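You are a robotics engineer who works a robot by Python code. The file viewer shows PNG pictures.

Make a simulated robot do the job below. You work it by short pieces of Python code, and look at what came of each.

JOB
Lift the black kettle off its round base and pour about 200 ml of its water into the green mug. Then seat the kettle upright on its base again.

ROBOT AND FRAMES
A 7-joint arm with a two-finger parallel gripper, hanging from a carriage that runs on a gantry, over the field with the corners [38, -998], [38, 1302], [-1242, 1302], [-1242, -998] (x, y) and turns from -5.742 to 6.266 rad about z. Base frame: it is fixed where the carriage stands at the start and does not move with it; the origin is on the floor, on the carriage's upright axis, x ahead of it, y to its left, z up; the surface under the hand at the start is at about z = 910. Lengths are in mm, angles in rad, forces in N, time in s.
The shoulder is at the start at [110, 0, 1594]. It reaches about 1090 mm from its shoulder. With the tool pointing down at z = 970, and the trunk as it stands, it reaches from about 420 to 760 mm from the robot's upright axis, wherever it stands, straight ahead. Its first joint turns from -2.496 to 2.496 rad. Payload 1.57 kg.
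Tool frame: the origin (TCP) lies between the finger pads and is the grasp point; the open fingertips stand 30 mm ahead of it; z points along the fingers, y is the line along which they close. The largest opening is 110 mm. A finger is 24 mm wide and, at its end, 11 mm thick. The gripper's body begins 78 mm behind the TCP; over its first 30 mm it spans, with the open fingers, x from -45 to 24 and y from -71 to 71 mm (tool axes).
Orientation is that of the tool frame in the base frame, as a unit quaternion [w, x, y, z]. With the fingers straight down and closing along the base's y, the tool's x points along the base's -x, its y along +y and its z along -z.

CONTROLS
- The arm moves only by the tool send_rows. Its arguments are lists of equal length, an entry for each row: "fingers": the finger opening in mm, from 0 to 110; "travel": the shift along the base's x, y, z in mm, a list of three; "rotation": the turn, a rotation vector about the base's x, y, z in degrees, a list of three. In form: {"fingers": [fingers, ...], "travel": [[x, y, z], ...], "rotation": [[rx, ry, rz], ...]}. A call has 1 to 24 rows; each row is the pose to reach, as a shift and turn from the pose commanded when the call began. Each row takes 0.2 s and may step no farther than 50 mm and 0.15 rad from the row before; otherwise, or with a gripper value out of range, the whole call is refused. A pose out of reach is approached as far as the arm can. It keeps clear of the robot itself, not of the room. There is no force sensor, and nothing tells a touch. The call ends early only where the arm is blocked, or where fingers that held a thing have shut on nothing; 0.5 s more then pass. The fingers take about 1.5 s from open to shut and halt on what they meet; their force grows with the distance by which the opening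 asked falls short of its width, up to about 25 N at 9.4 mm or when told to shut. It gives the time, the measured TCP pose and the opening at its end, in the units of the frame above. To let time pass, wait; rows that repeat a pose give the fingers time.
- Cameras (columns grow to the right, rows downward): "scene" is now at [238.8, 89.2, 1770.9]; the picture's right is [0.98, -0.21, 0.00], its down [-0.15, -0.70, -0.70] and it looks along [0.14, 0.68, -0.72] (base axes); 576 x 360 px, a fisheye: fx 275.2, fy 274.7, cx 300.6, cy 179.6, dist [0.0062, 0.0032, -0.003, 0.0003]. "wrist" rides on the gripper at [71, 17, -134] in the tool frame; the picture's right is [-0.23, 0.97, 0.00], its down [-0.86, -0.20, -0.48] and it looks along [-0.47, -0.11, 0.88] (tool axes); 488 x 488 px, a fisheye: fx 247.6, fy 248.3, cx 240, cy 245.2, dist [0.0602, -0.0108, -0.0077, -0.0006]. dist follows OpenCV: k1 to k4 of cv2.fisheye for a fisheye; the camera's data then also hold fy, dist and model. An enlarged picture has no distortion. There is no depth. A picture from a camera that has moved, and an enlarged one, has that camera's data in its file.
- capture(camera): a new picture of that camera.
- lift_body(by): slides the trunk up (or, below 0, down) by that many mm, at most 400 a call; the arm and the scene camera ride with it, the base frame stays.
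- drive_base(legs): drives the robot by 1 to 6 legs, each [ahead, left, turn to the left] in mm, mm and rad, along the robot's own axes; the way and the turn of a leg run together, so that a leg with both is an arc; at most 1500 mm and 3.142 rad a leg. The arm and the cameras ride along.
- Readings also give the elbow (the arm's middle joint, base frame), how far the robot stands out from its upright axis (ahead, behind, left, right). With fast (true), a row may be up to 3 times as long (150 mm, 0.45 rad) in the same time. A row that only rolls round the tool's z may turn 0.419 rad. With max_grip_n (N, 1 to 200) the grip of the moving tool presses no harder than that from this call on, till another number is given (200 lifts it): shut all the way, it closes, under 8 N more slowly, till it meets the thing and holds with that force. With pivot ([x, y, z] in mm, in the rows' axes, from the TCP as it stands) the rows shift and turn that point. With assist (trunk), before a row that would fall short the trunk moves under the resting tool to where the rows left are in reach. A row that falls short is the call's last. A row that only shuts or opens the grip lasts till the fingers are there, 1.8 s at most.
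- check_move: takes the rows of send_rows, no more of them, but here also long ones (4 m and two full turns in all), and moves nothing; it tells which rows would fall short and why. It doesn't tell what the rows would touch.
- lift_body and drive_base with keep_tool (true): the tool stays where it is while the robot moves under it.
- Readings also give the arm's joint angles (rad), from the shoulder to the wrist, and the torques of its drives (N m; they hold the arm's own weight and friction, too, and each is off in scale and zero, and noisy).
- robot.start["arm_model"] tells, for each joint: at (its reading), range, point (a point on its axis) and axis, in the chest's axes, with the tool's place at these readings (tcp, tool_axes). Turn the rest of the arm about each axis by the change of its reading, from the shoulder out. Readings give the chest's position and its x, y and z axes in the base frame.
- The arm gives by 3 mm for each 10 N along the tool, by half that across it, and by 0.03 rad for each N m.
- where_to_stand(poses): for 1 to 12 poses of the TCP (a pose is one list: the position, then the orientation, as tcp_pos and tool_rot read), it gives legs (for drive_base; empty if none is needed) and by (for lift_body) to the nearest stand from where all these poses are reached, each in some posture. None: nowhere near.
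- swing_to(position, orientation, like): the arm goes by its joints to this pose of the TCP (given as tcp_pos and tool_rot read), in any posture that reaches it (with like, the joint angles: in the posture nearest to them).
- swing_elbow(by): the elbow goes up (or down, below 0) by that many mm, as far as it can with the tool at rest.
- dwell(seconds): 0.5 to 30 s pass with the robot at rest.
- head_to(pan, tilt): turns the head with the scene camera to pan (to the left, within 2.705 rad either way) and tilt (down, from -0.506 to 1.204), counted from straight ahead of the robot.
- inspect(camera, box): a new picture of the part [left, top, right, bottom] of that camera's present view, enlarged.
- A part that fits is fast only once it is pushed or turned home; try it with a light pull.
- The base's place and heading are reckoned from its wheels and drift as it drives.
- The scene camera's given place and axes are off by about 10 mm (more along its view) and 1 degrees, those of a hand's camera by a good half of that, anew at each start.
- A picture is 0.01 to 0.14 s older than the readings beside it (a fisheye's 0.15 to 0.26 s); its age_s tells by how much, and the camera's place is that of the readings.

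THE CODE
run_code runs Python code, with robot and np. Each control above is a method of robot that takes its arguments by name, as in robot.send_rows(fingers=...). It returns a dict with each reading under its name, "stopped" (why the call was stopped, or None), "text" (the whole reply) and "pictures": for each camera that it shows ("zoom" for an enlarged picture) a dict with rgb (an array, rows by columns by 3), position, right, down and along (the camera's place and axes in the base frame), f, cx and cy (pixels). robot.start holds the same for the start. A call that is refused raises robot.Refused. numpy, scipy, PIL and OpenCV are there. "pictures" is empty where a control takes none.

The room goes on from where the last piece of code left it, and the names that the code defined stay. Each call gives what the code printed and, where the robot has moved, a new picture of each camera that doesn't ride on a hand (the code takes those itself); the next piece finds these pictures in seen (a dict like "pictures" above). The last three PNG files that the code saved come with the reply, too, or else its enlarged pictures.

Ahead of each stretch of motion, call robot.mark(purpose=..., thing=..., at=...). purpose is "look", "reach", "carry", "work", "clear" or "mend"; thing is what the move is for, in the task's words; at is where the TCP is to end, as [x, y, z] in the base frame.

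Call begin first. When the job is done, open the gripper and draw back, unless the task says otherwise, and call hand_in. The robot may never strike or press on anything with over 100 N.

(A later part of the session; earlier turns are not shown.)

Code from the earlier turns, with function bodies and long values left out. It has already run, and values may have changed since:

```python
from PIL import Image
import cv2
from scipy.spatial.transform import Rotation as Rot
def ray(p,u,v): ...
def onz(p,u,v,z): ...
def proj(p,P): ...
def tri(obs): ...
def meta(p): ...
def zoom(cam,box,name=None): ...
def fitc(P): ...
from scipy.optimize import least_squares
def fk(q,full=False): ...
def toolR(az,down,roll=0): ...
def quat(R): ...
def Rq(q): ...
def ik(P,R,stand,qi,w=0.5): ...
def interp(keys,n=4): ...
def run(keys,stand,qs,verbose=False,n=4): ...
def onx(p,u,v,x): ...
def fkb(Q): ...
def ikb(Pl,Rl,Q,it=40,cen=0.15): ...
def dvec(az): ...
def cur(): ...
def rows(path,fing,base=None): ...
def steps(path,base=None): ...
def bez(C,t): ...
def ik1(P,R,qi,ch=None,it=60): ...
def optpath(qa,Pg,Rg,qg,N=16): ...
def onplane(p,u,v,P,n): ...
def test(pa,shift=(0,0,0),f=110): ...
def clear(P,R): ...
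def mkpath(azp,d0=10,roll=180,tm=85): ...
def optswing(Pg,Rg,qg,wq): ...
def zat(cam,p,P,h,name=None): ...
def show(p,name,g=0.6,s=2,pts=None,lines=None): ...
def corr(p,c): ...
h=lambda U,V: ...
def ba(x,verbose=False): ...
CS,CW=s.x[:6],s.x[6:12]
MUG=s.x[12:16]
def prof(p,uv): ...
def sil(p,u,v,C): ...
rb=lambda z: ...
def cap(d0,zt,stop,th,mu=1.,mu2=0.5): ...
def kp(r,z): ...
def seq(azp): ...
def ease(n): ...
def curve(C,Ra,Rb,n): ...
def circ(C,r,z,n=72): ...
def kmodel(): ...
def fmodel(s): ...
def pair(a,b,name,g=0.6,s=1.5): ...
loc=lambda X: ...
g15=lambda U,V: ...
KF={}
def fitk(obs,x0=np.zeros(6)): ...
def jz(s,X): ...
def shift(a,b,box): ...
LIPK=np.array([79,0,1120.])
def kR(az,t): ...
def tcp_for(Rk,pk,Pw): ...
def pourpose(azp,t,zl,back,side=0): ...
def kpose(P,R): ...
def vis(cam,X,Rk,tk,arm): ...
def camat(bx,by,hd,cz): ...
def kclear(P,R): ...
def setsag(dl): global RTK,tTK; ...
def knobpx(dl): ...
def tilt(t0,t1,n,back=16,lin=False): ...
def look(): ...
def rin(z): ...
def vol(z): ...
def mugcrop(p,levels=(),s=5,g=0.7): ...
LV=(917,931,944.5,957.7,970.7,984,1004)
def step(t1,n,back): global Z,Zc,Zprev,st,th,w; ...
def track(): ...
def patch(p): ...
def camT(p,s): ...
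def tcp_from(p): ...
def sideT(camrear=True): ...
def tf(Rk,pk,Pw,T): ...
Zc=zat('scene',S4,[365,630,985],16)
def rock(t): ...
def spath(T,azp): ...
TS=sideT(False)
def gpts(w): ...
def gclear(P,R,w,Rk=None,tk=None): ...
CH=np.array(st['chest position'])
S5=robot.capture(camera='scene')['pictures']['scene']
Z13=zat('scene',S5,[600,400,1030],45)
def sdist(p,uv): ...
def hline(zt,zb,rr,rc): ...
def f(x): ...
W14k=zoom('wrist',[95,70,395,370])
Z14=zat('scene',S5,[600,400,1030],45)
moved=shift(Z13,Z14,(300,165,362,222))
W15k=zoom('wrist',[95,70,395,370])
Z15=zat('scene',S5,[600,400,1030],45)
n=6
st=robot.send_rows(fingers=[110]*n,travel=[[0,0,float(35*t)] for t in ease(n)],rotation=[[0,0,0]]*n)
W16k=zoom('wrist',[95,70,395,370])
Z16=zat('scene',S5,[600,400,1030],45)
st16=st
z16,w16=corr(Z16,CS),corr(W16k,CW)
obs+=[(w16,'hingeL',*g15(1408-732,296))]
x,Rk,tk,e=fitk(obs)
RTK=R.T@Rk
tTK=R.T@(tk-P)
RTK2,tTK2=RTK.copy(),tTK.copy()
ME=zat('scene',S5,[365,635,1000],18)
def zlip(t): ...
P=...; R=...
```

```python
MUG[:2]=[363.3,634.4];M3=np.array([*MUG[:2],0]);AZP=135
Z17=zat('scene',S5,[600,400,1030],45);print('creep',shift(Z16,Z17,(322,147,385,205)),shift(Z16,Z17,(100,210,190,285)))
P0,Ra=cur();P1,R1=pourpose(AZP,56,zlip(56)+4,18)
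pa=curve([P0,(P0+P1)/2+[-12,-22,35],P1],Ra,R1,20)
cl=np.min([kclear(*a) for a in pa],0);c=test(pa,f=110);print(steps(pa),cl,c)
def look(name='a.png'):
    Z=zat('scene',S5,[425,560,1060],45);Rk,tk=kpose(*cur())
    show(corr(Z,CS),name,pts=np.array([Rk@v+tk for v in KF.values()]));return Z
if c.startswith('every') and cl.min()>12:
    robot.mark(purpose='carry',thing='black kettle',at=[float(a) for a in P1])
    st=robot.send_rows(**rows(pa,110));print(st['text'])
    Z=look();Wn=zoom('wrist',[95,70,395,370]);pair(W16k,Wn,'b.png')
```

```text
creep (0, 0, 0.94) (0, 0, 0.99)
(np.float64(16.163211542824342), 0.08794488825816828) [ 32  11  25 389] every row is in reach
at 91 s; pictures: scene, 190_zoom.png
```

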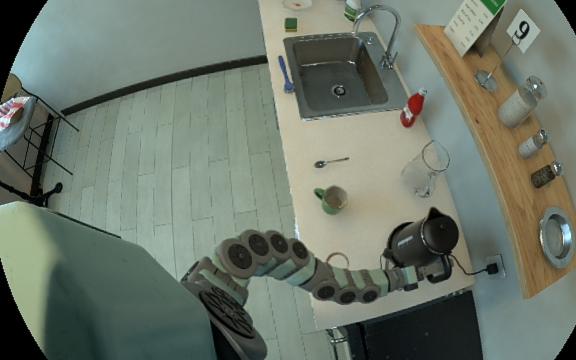

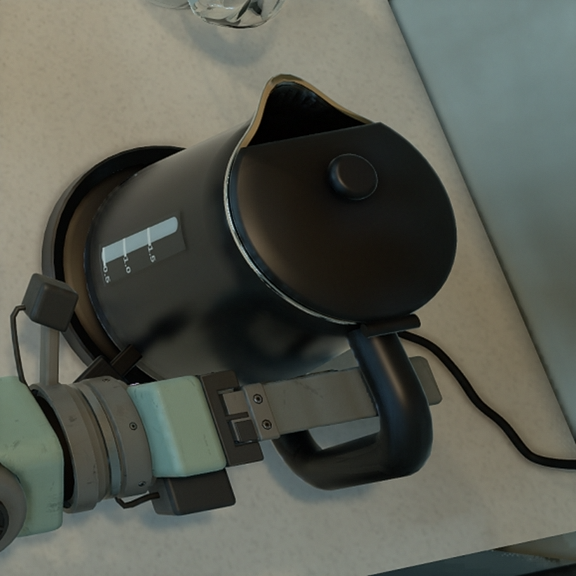

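```python
pa=curve([P0,P0+[-30,10,50],P1+[25,-55,20],P1],Ra,R1,20)
cl=np.min([kclear(*a) for a in pa],0);c=test(pa,f=110);print(steps(pa),cl,c)
if c.startswith('every') and cl.min()>12:
    robot.mark(purpose='carry',thing='black kettle',at=[float(a) for a in P1])
    st=robot.send_rows(**rows(pa,110));print(st['text'])
    Z=look();Wn=zoom('wrist',[95,70,395,370]);pair(W16k,Wn,'b.png')
```

```text
(np.float64(19.25054815472094), 0.08794488825816828) [ 32  14  25 389] every row is in reach
time_s: 97.7
tcp_pos: [491.5, 507.1, 1133.0]
tool_rot: [0.537, -0.035, 0.706, 0.461]
gripper_width: 80.4
joint angles: [0.506, -0.155, -0.237, 0.478, 1.171, -0.476, -1.068]
joint torques: [-0.92, 14.41, -17.94, 15.08, 8.37, -2.51, 0.2]
elbow: [100.3, 414.7, 1163.8]
joints allow a turn about the tool's z of: [4.363, -1.92]
trunk travel left (down, up): [-545.0, 50.0]
robot x, y, heading: [-31.4, 327.5, 0.002]
stands out: [580.0, 140.0, 239.0, 103.0]
chest position: [-35.6, 324.7, 1607.2]
chest axes: [[1.0, -0.0024, -0.0008], [0.0024, 1.0, -0.0003], [0.0008, 0.0003, 1.0]]
head pan, tilt: [1.363, 1.199]
at 99 s; pictures: scene, a.png, b.png
```

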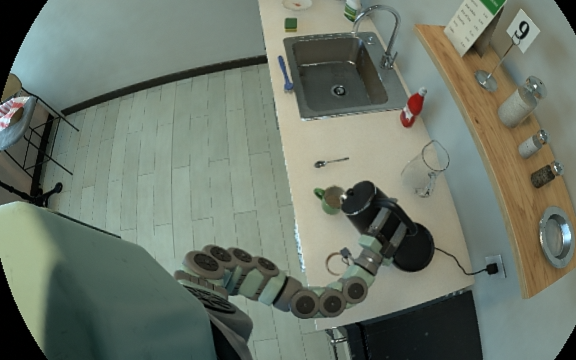

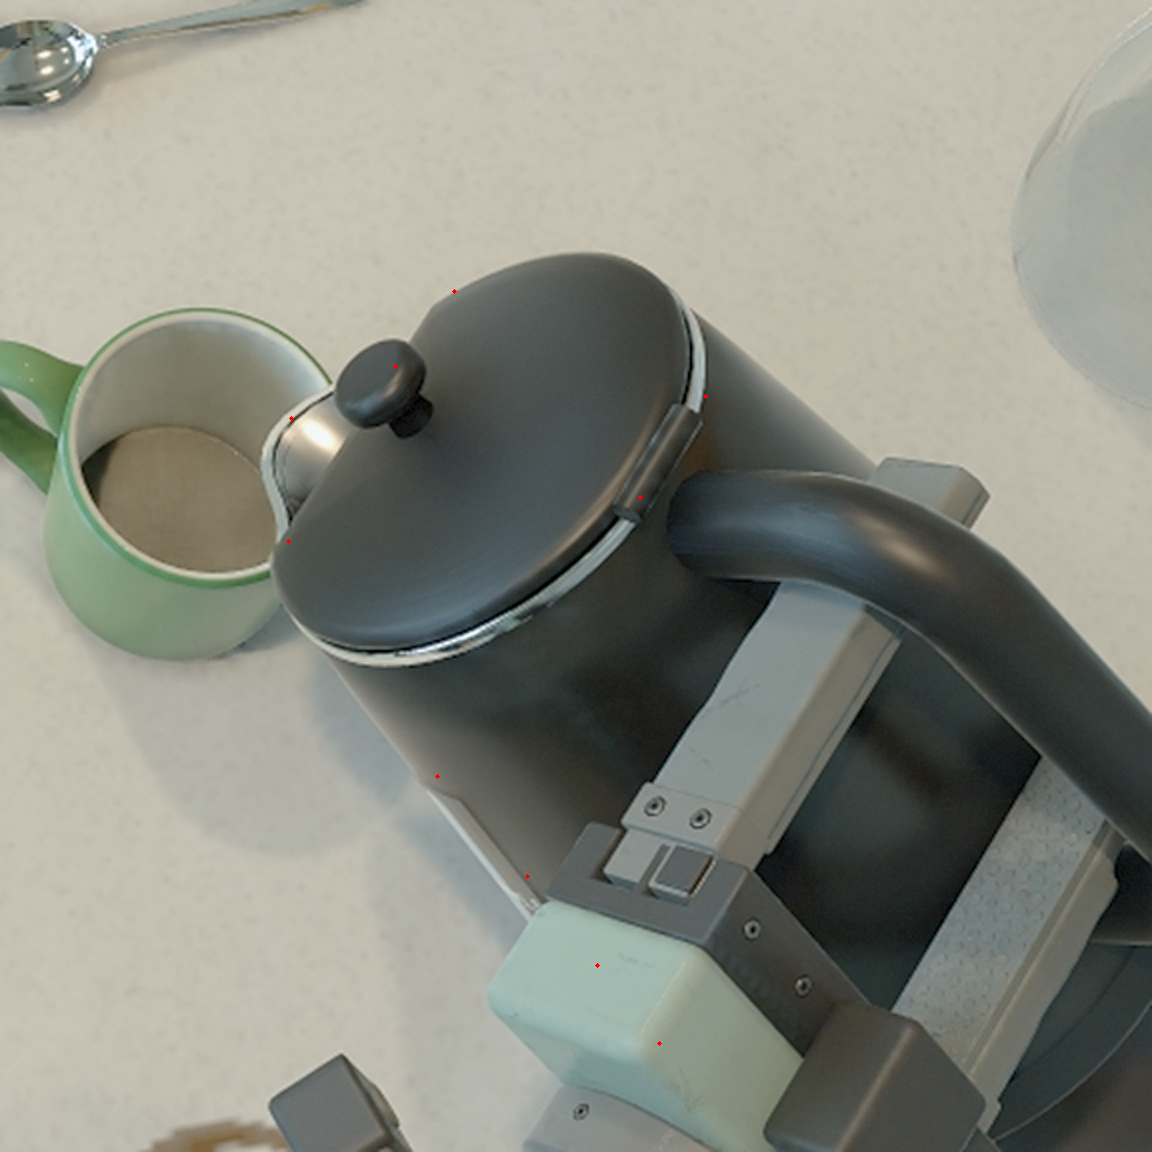

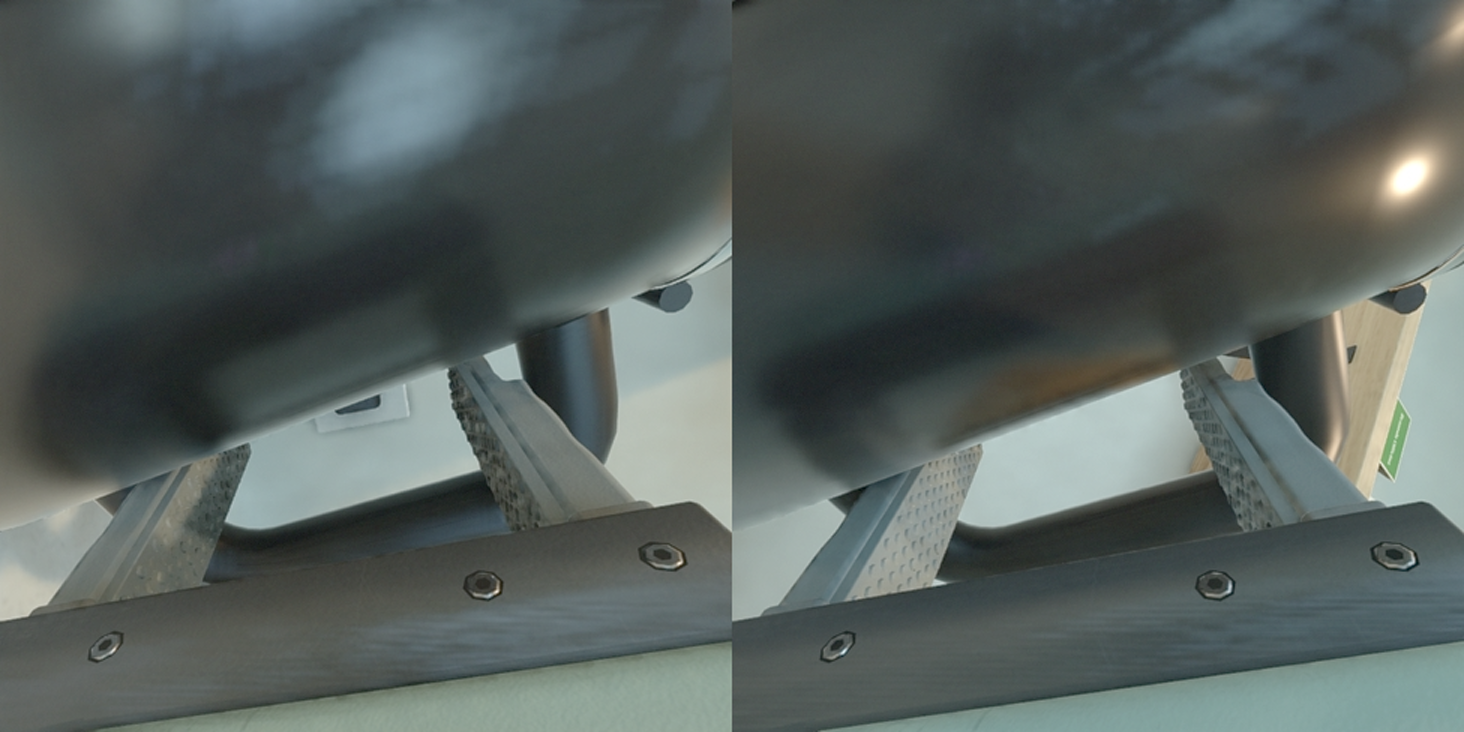

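```python
st18=st;z18,w18=corr(Z,CS),corr(Wn,CW)
o16=[(z16,k,*g15(U-864,V)) for k,(U,V) in dict(spout=(1288,111),lidL=(1227,221),lidR=(1435,183),knob=(1394,264),hingeL=(1412,497),hingeR=(1492,481),m15=(1089,354),m10=(1052,370),m05=(1019,385)).items()]
o18=[(z18,k,*h(U,V)) for k,(U,V) in dict(spout=(273,432),lidL=(273,556),lidR=(437,305),knob=(380,383),hingeL=(628,513),hingeR=(689,413),m15=(515,893)).items()]
P16,R16=np.array(st16['tcp_pos']),Rq(st16['tool_rot']);P18,R18=cur()
SCR={1:[22.2,-45.7,-87.5],2:[22.6,-25,-87.7],3:[22.6,25,-87.7],4:[22.2,45.7,-87.5]}
c0=np.array([-87,0,1036.])
def unpack(x):
    A=RTK2@Rot.from_rotvec(x[3:6]).as_matrix();return A,RTK2@c0+tTK2+x[:3]-A@c0
def f(x):
    A,b=unpack(x);r=[]
    for P,R,o,wo in ((P16,R16,o16,(w16,*g15(1408-732,296))),(P18,R18,o18,(w18,*g15(1410-732,298)))):
        for p,k,u,v in o: r+=list(np.cross(R@(A@KF[k]+b)+P+x[6:9]-p['position'],ray(p,u,v)))
        p,u,v=wo;r+=list(np.cross(R@(A@KF['hingeL']+b)+P-p['position'],ray(p,u,v)))
    return np.r_[r,x[6:9]/3]
s=least_squares(f,np.zeros(9),x_scale=[1,1,1,.01,.01,.01,1,1,1]);print(s.x,np.abs(s.fun).max())
RTK,tTK=unpack(s.x);SOFF=s.x[6:9];Rk,tk=kpose(P18,R18)
M3=np.array([*(MUG[:2]-SOFF[:2]),0])
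def state():
    Rk,tk=kpose(*cur());L=Rk@LIPK+tk;up=Rk[:,2];t=np.degrees(np.arccos(up[2]))
    print('t',st['time_s'],'tilt %.1f toward %.1f'%(t,np.degrees(np.arctan2(up[1],up[0]))),'spout roll %.1f'%np.degrees(np.arcsin(Rk[2,1])),'lip back %.1f side %.1f z %.1f'%(-(L-M3)@dvec(AZP),(L-M3)@dvec(AZP+90),L[2]),'w',st['gripper_width'],st['stopped'],kclear(*cur()));return t
th=state();print('tcp in kettle',-RTK.T@tTK)
```

```text
[ 4.384  1.077 -1.177 -0.008 -0.009  0.005  0.036 -4.272  1.49 ] 1.8260530741241823
t 97.7 tilt 54.1 toward 135.3 spout roll -0.2 lip back 16.7 side 3.4 z 1046.9 w 80.4 None [33, 54, 22, 389]
tcp in kettle [ -88.571   -0.709 1035.111]
at 99 s; pictures: none, as the robot has not moved
```

```python
def mz(): return zat('scene',S5,[372,630,1000],16)
def mugcrop(p,levels=(),s=3,g=0.7,H=115):
    pc=corr(p,CS);u,v=proj(pc,[*MUG[:2],1005])[0];l,t=int(u-H),int(v-H)
    im=(255*np.clip(p['rgb'][t:t+2*H,l:l+2*H]/190.,0,1)**g).astype(np.uint8);im=cv2.resize(im,None,fx=s,fy=s,interpolation=cv2.INTER_CUBIC)
    for zl in levels:
        a=np.radians(np.linspace(72,86,6));L=np.c_[MUG[0]+rin(zl)*np.cos(a),MUG[1]+rin(zl)*np.sin(a),np.full(6,zl)]
        uv=np.round((proj(pc,L)-[l,t]+.5)*s).astype(np.int32);cv2.polylines(im,[uv],False,(255,0,0),1,cv2.LINE_AA)
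        cv2.putText(im,'%d'%round(vol(zl)),(int(uv[0,0])+3,int(uv[0,1])+4),0,0.4,(255,0,0))
    return im
def step(t1,n,back=16):
    global st,th,Zc,Za
    st=robot.send_rows(**rows(tilt(th,t1,n,back),110));Za=mz();th=state()
    Z=look();Zc=mz()
    Image.fromarray(np.hstack([mugcrop(Za),mugcrop(Zc,LV)])).save('b.png')
ME2=mz()
robot.mark(purpose='work',thing='pour about 200 ml into the green mug',at=[float(a) for a in pourpose(AZP,73,1024,16)[0]])
step(65,10)
```

```text
t 103.2 tilt 64.6 toward 135.0 spout roll 0.3 lip back 14.9 side 1.0 z 1025.3 w 80.2 None [17, 44, 31, 393]
at 104 s; pictures: scene, a.png, b.png
```

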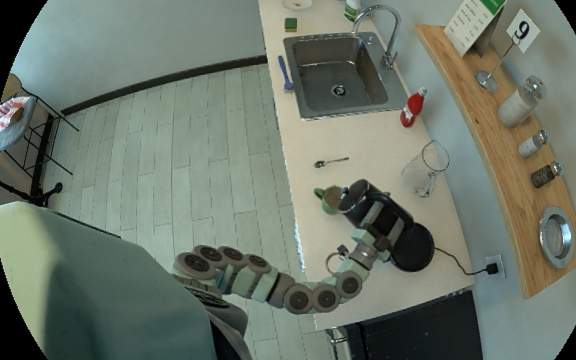

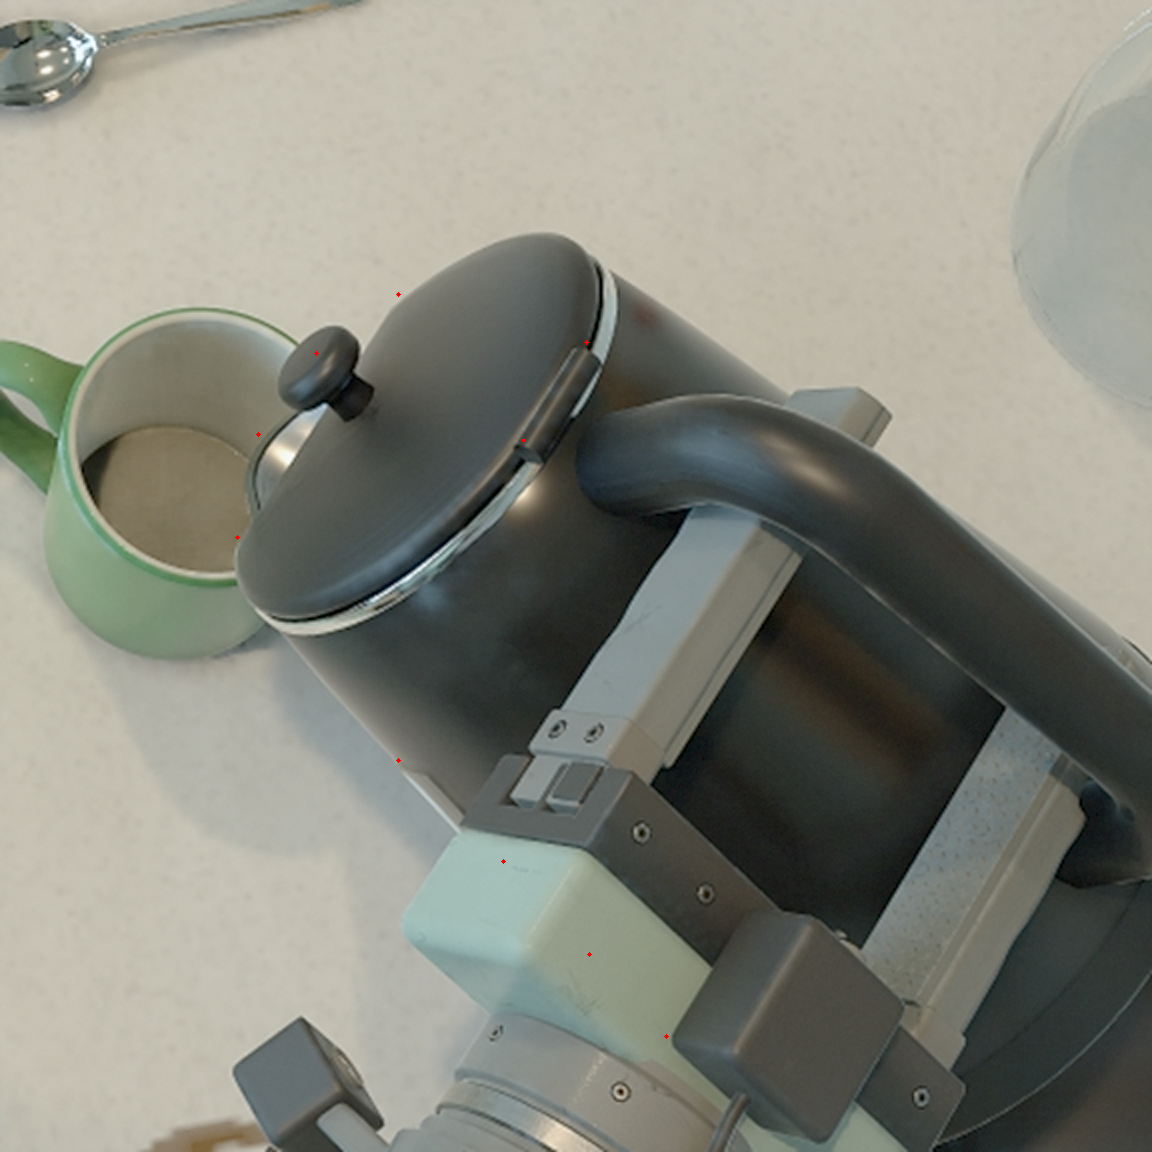

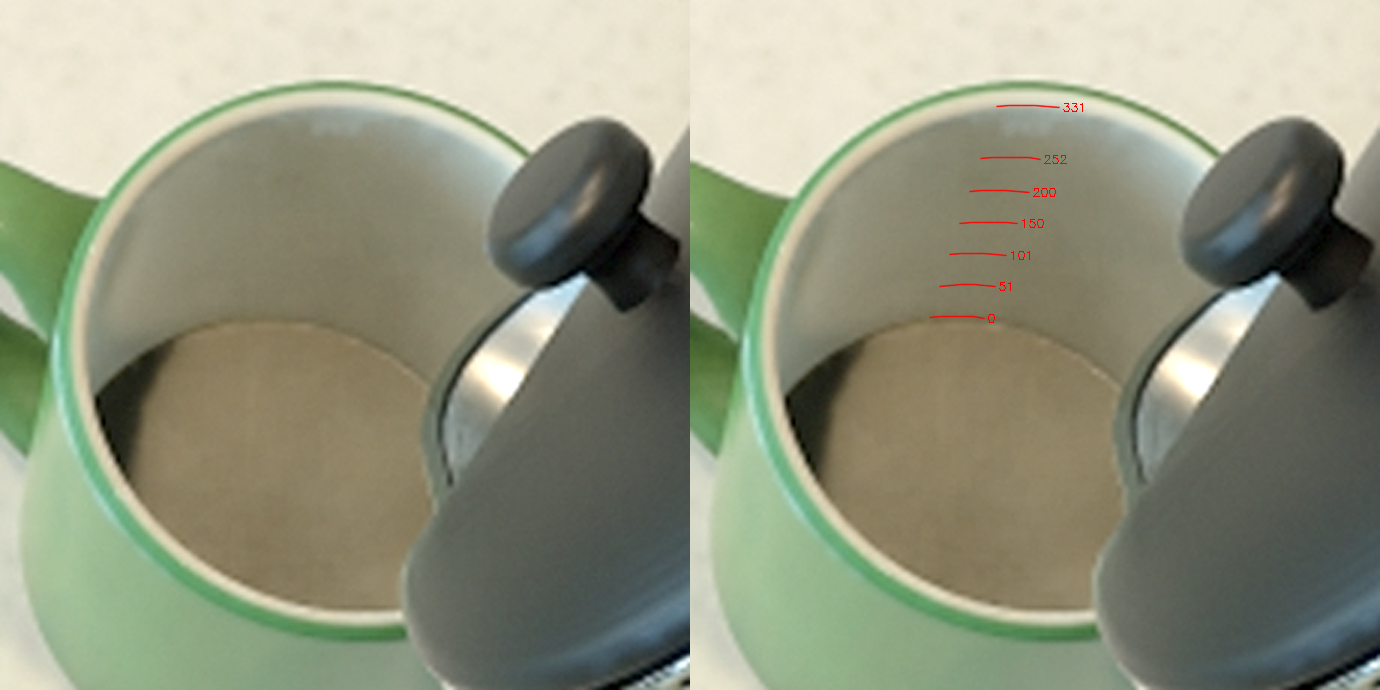

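```python
def patch(p):
    pc=corr(p,CS);u,v=proj(pc,[MUG[0],MUG[1],1005])[0];u,v=int(round(u)),int(round(v))
    a=p['rgb'].astype(float);ref=a[v-110:v-85,u-112:u-80].mean((0,1))
    return np.r_[a[v+10:v+45,u-50:u-15].mean((0,1))/ref,a[v+15:v+45,u-10:u+10].mean((0,1))/ref]*100
pe=patch(Zc);print(patch(ME2),pe);Zdry=Zc
for t1 in (68,71,74):
    st=robot.send_rows(**rows(tilt(th,t1,4,16),110));Za=mz();th=state();pp=patch(Za);print(pp)
    if np.abs(pp-pe).max()>1.3 or st['stopped']: break
    pe=pp;Zdry=Za
Z=look();Zc=mz()
Image.fromarray(np.hstack([mugcrop(Za),mugcrop(Zc,LV)])).save('b.png')
```

```text
[48.291 43.626 34.05  48.58  44.35  35.2  ] [48.176 43.388 33.664 48.277 43.936 34.525]
t 107.6 tilt 67.9 toward 135.3 spout roll -0.2 lip back 14.3 side 0.3 z 1024.2 w 84.1 None [17, 44, 40, 394]
[47.988 43.249 33.415 48.178 43.717 34.268]
t 109.2 tilt 71.1 toward 134.9 spout roll -0.2 lip back 16.9 side -3.0 z 1022.9 w 84.1 None [16, 43, 49, 392]
[47.985 43.059 33.233 48.053 43.592 34.061]
t 110.6 tilt 74.0 toward 135.2 spout roll 0.1 lip back 16.5 side 2.8 z 1024.7 w 83.8 None [18, 49, 60, 392]
[51.431 49.796 44.06  48.877 46.171 38.942]
at 112 s; pictures: scene, a.png, b.png
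```

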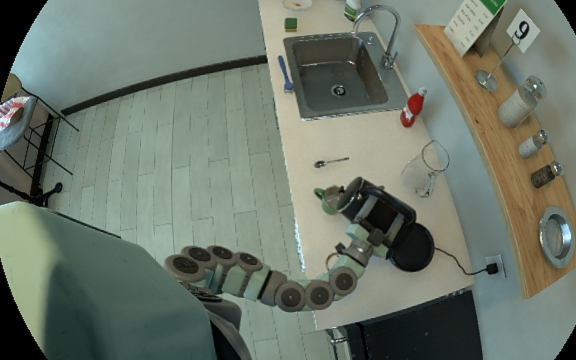

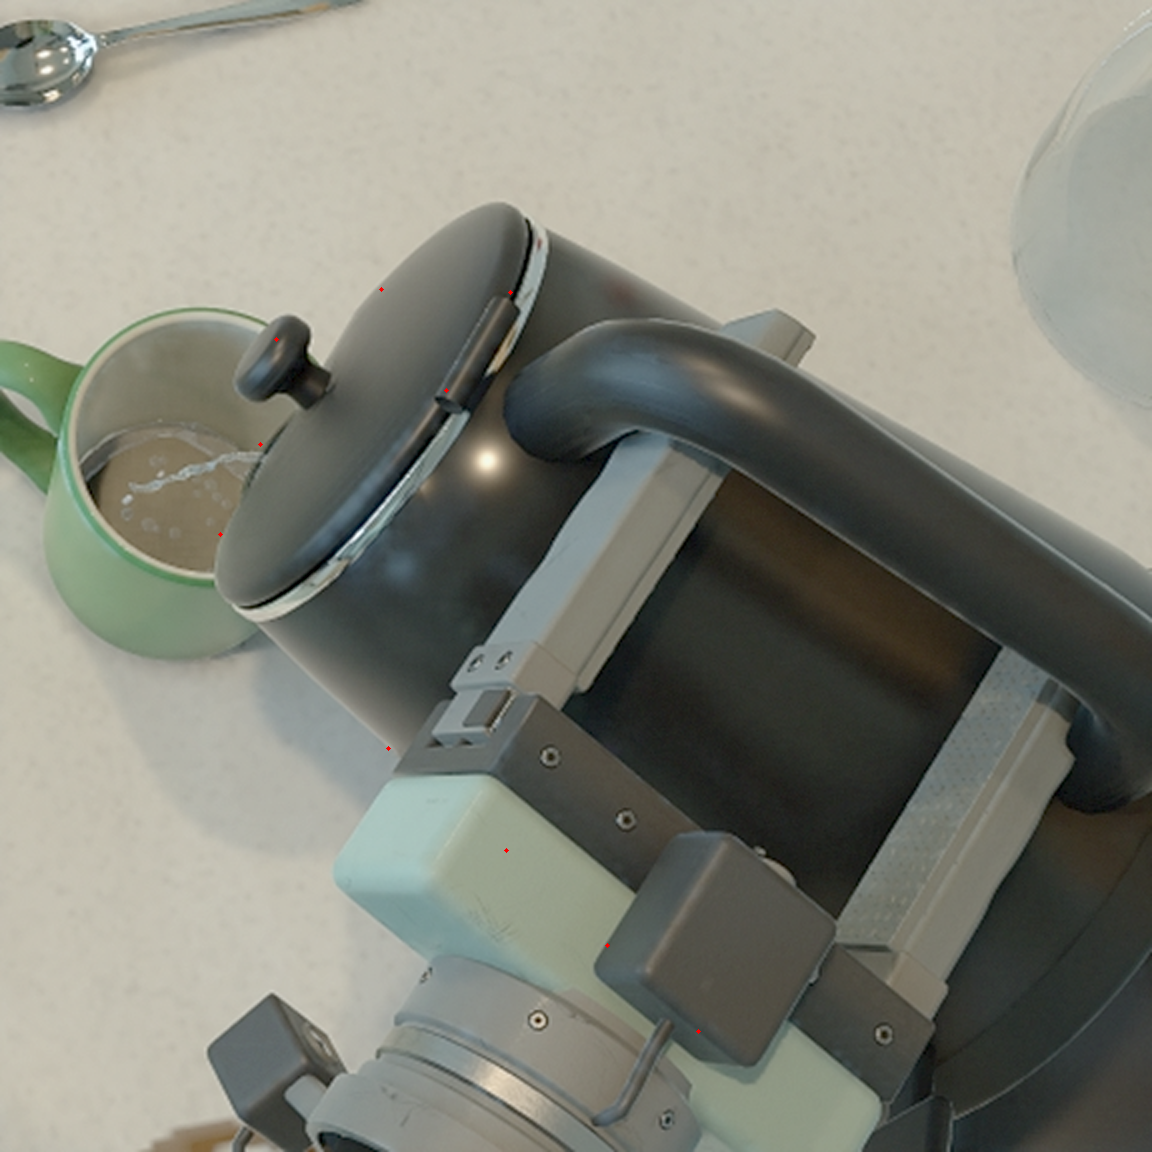

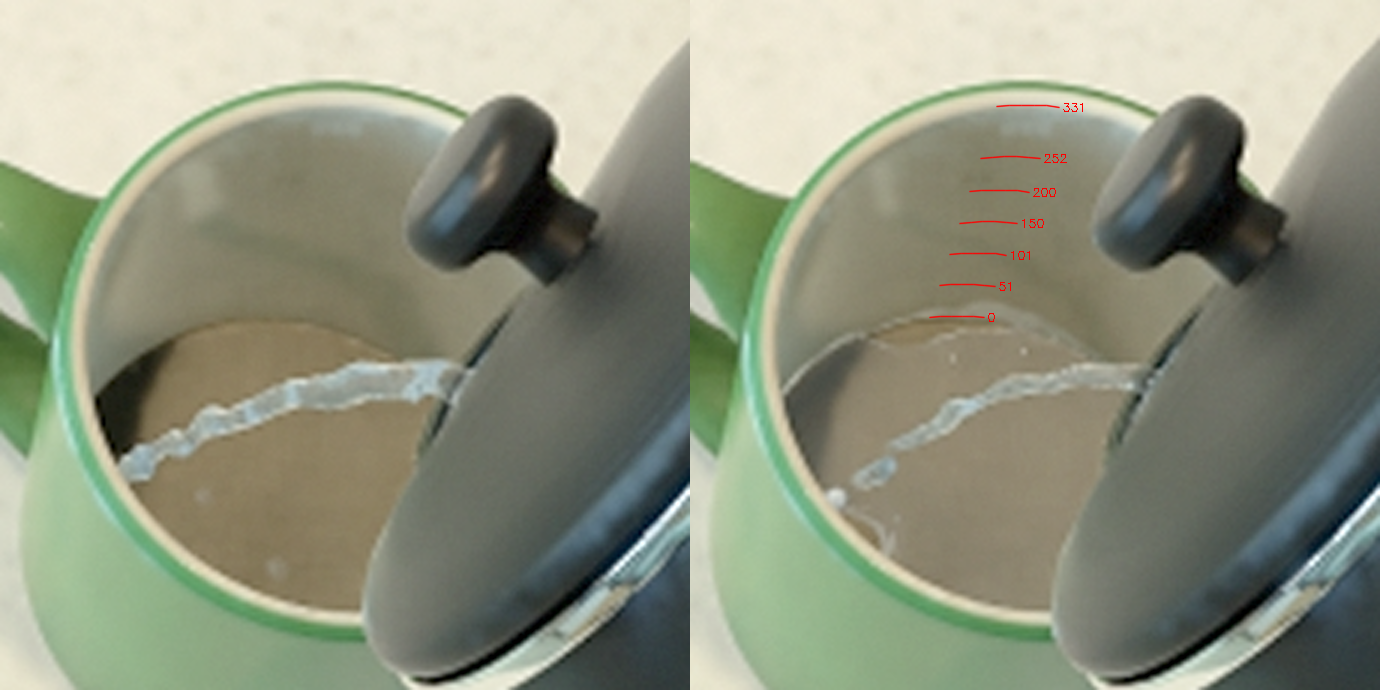

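```python
Zb=mz()
def roll(dt,n):
    global st,th
    P,R=cur();Rk,tk=kpose(P,R);L=Rk@LIPK+tk;pa=[]
    for s in np.linspace(0,1,n+1)[1:]:
        D=Rot.from_rotvec(dvec(AZP+90)*np.radians(dt*s)).as_matrix();pa.append((L+D@(P-L),D@R))
    st=robot.send_rows(**rows(pa,110))
roll(2.5,10);Za=mz();th=state();Z=look();Zc=mz()
Image.fromarray(np.hstack([mugcrop(Zb,LV,H=100),mugcrop(Za,LV,H=100),mugcrop(Zc,LV,H=100)])).save('b.png')
```

```text
t 117.0 tilt 76.1 toward 135.0 spout roll 0.5 lip back 15.0 side 3.9 z 1025.3 w 83.8 None [18, 55, 68, 392]
at 118 s; pictures: scene, a.png, b.png
```

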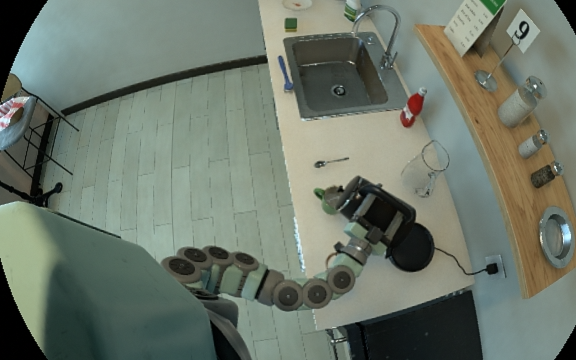

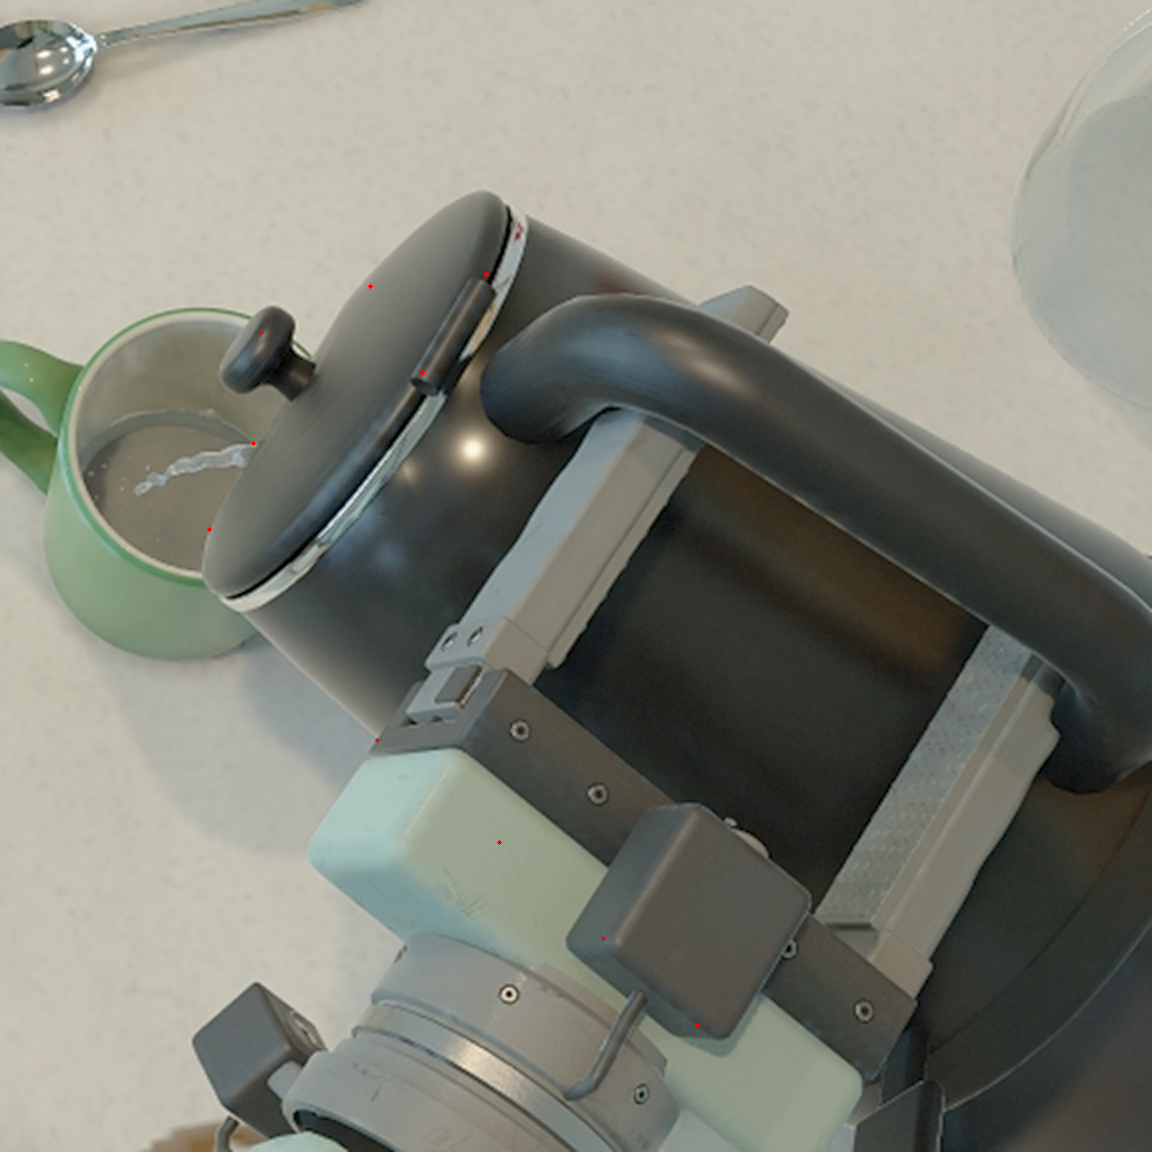

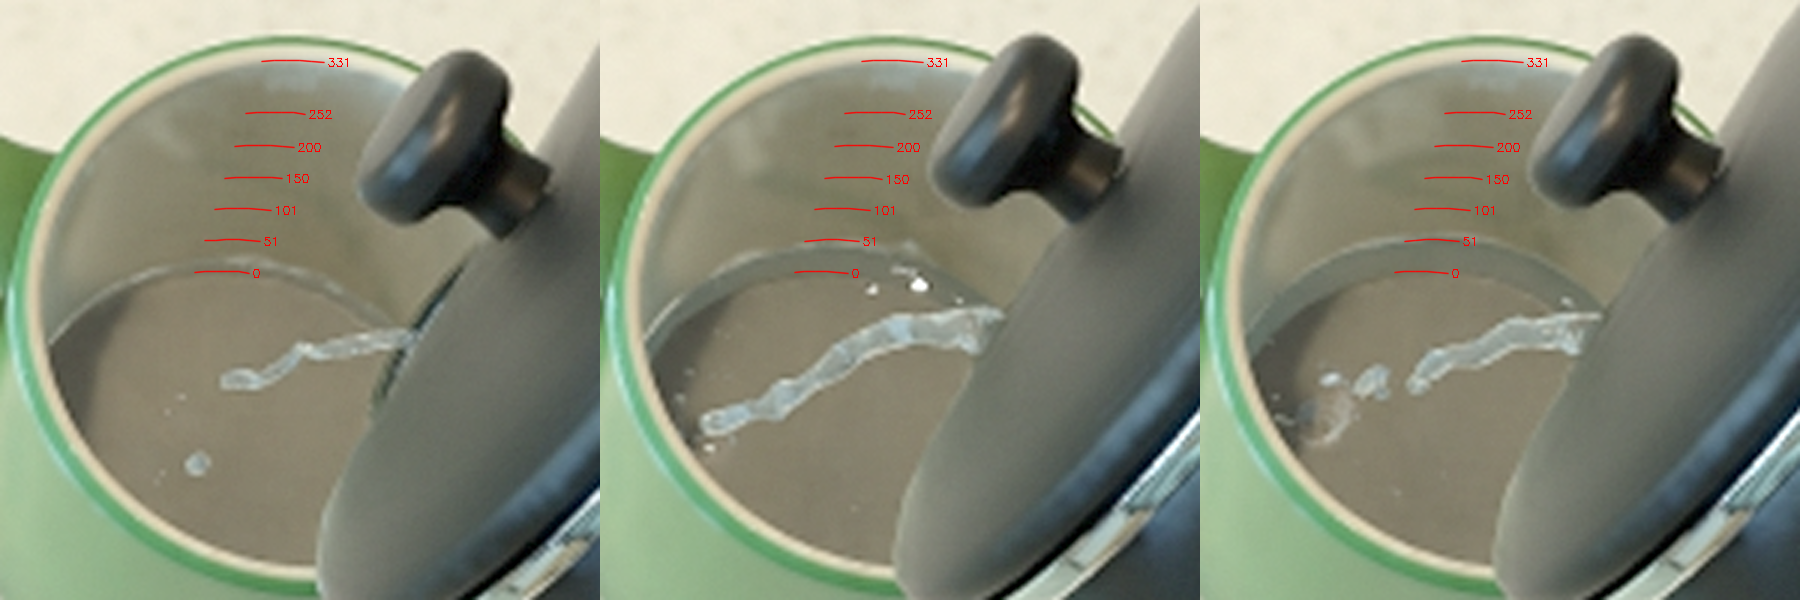

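```python
def mugcrop(p,levels=(),s=3,g=0.7,H=100):
    pc=corr(p,CS);u,v=proj(pc,[*MUG[:2],1005])[0];l,t=int(u-H),int(v-H)
    im=(255*np.clip(p['rgb'][t:t+2*H,l:l+2*H]/190.,0,1)**g).astype(np.uint8);im=cv2.resize(im,None,fx=s,fy=s,interpolation=cv2.INTER_CUBIC)
    for zl in levels:
        a=np.radians(np.linspace(84,94,6));L=np.c_[MUG[0]+rin(zl)*np.cos(a),MUG[1]+rin(zl)*np.sin(a),np.full(6,zl)]
        uv=np.round((proj(pc,L)-[l,t]+.5)*s).astype(np.int32);cv2.polylines(im,[uv],False,(255,0,0),1,cv2.LINE_AA)
        cv2.putText(im,'%d'%round(vol(zl)),(int(uv[0,0])+3,int(uv[0,1])+4),0,0.4,(255,0,0))
    return im
Zb=mz();roll(4,14);Za=mz();th=state();Z=look();Zc=mz()
Image.fromarray(np.hstack([mugcrop(Zb,LV),mugcrop(Za,LV),mugcrop(Zc,LV)])).save('b.png')
```

```text
t 124.1 tilt 80.4 toward 135.0 spout roll 0.2 lip back 16.1 side 1.5 z 1025.5 w 83.9 None [18, 65, 82, 393]
at 125 s; pictures: scene, a.png, b.png
```

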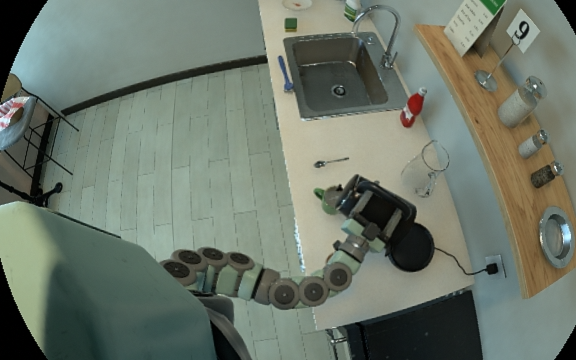

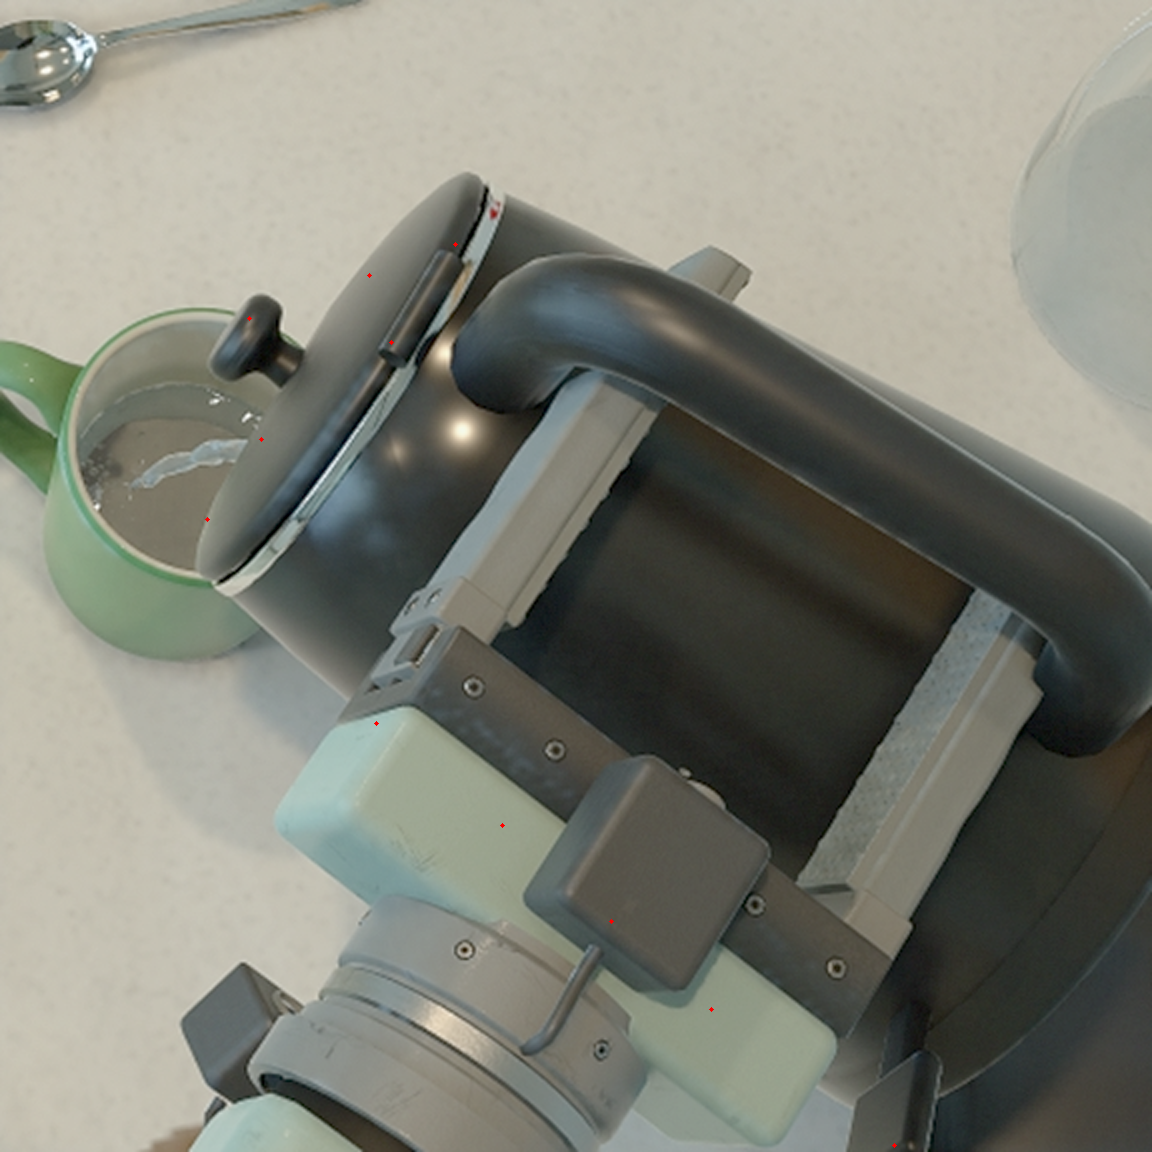

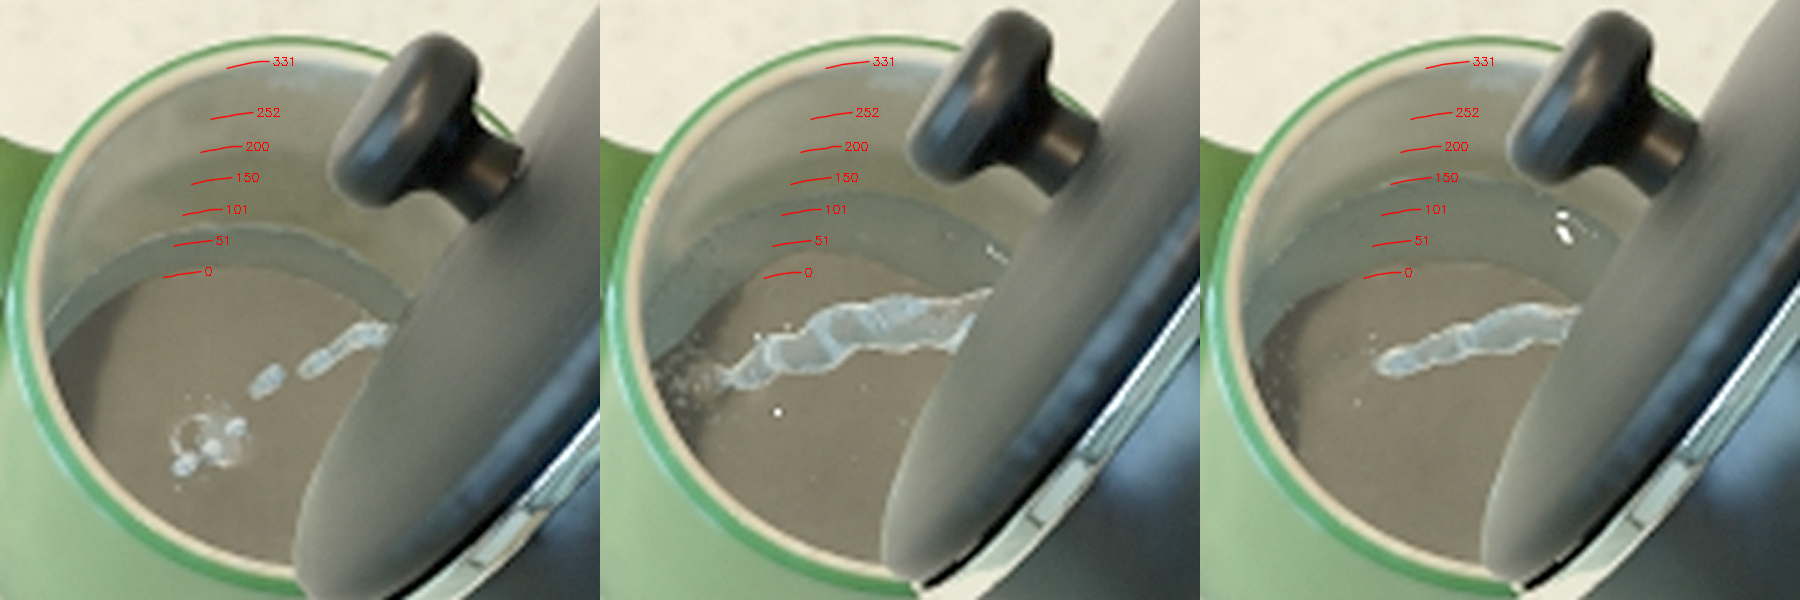

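```python
Zb=mz();Image.fromarray(np.hstack([mugcrop(Zb,(),s=4),mugcrop(Zb,LV,s=4)])).save('b.png')
```

```text
at 128 s; pictures: b.png
```

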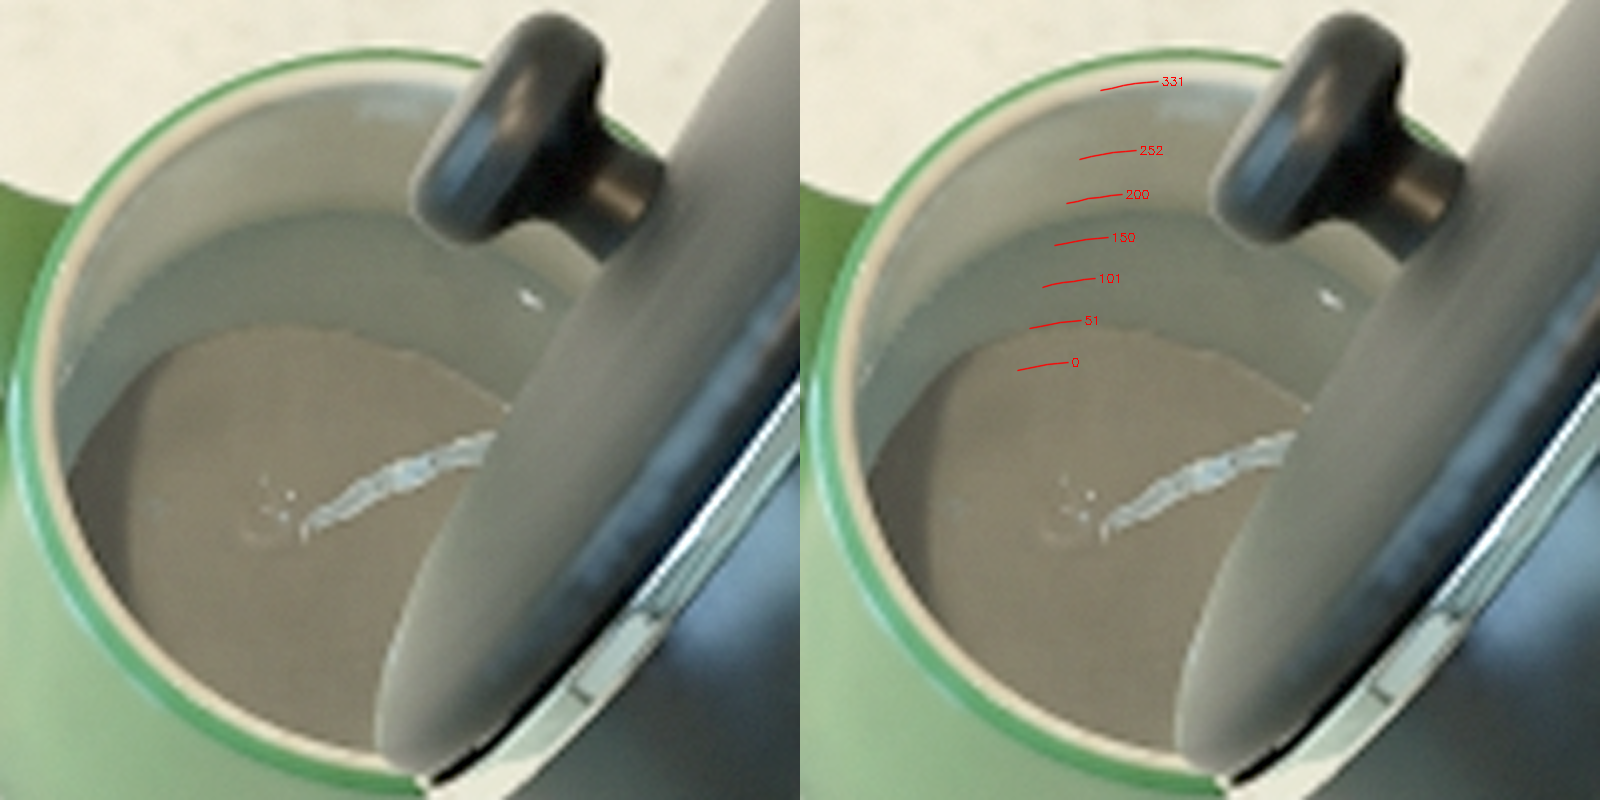

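```python
from scipy.ndimage import map_coordinates,gaussian_filter1d
def level(p,a0=80,a1=120,zr=(950,992)):
    pc=corr(p,CS);zs=np.arange(zr[0],zr[1],.25);a=np.radians(np.linspace(a0,a1,30))
    X=np.stack([MUG[0]+rin(zs)[:,None]*np.cos(a),MUG[1]+rin(zs)[:,None]*np.sin(a),zs[:,None]+0*a],-1).reshape(-1,3);uv=proj(pc,X)
    im=p['rgb'].astype(float);f=np.log(im[...,0]+1)
    pr=map_coordinates(f,[uv[:,1],uv[:,0]],order=1).reshape(len(zs),-1).mean(1);g=gaussian_filter1d(pr,5,order=1,mode='nearest')
    z=zs[g.argmax()];return z,round(vol(z))
print('before',level(Zb))
roll(0.5,3)
for i in range(8):
    Zc=mz();z,v=level(Zc);print(z,v)
    if v>=194: break
th=state()
pa=tilt(th,58,9,18)
st=robot.send_rows(**rows(pa,110));th=state();Z=look();Zd=mz();print(level(Zd),level(Zd,30,110))
Image.fromarray(np.hstack([mugcrop(Zc,LV,s=4),mugcrop(Zd,LV,s=4)])).save('b.png')
```

```text
before (np.float64(965.75), 181)
967.75 189
967.75 189
968.0 189
970.0 197
t 131.1 tilt 80.4 toward 135.0 spout roll 0.2 lip back 14.2 side 2.5 z 1025.9 w 84.4 None [19, 66, 83, 395]
t 134.2 tilt 58.6 toward 134.9 spout roll -0.2 lip back 18.4 side -1.2 z 1034.4 w 84.4 None [23, 47, 23, 391]
(np.float64(968.25), 190) (np.float64(968.75), 192)
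at 135 s; pictures: scene, a.png, b.png
```

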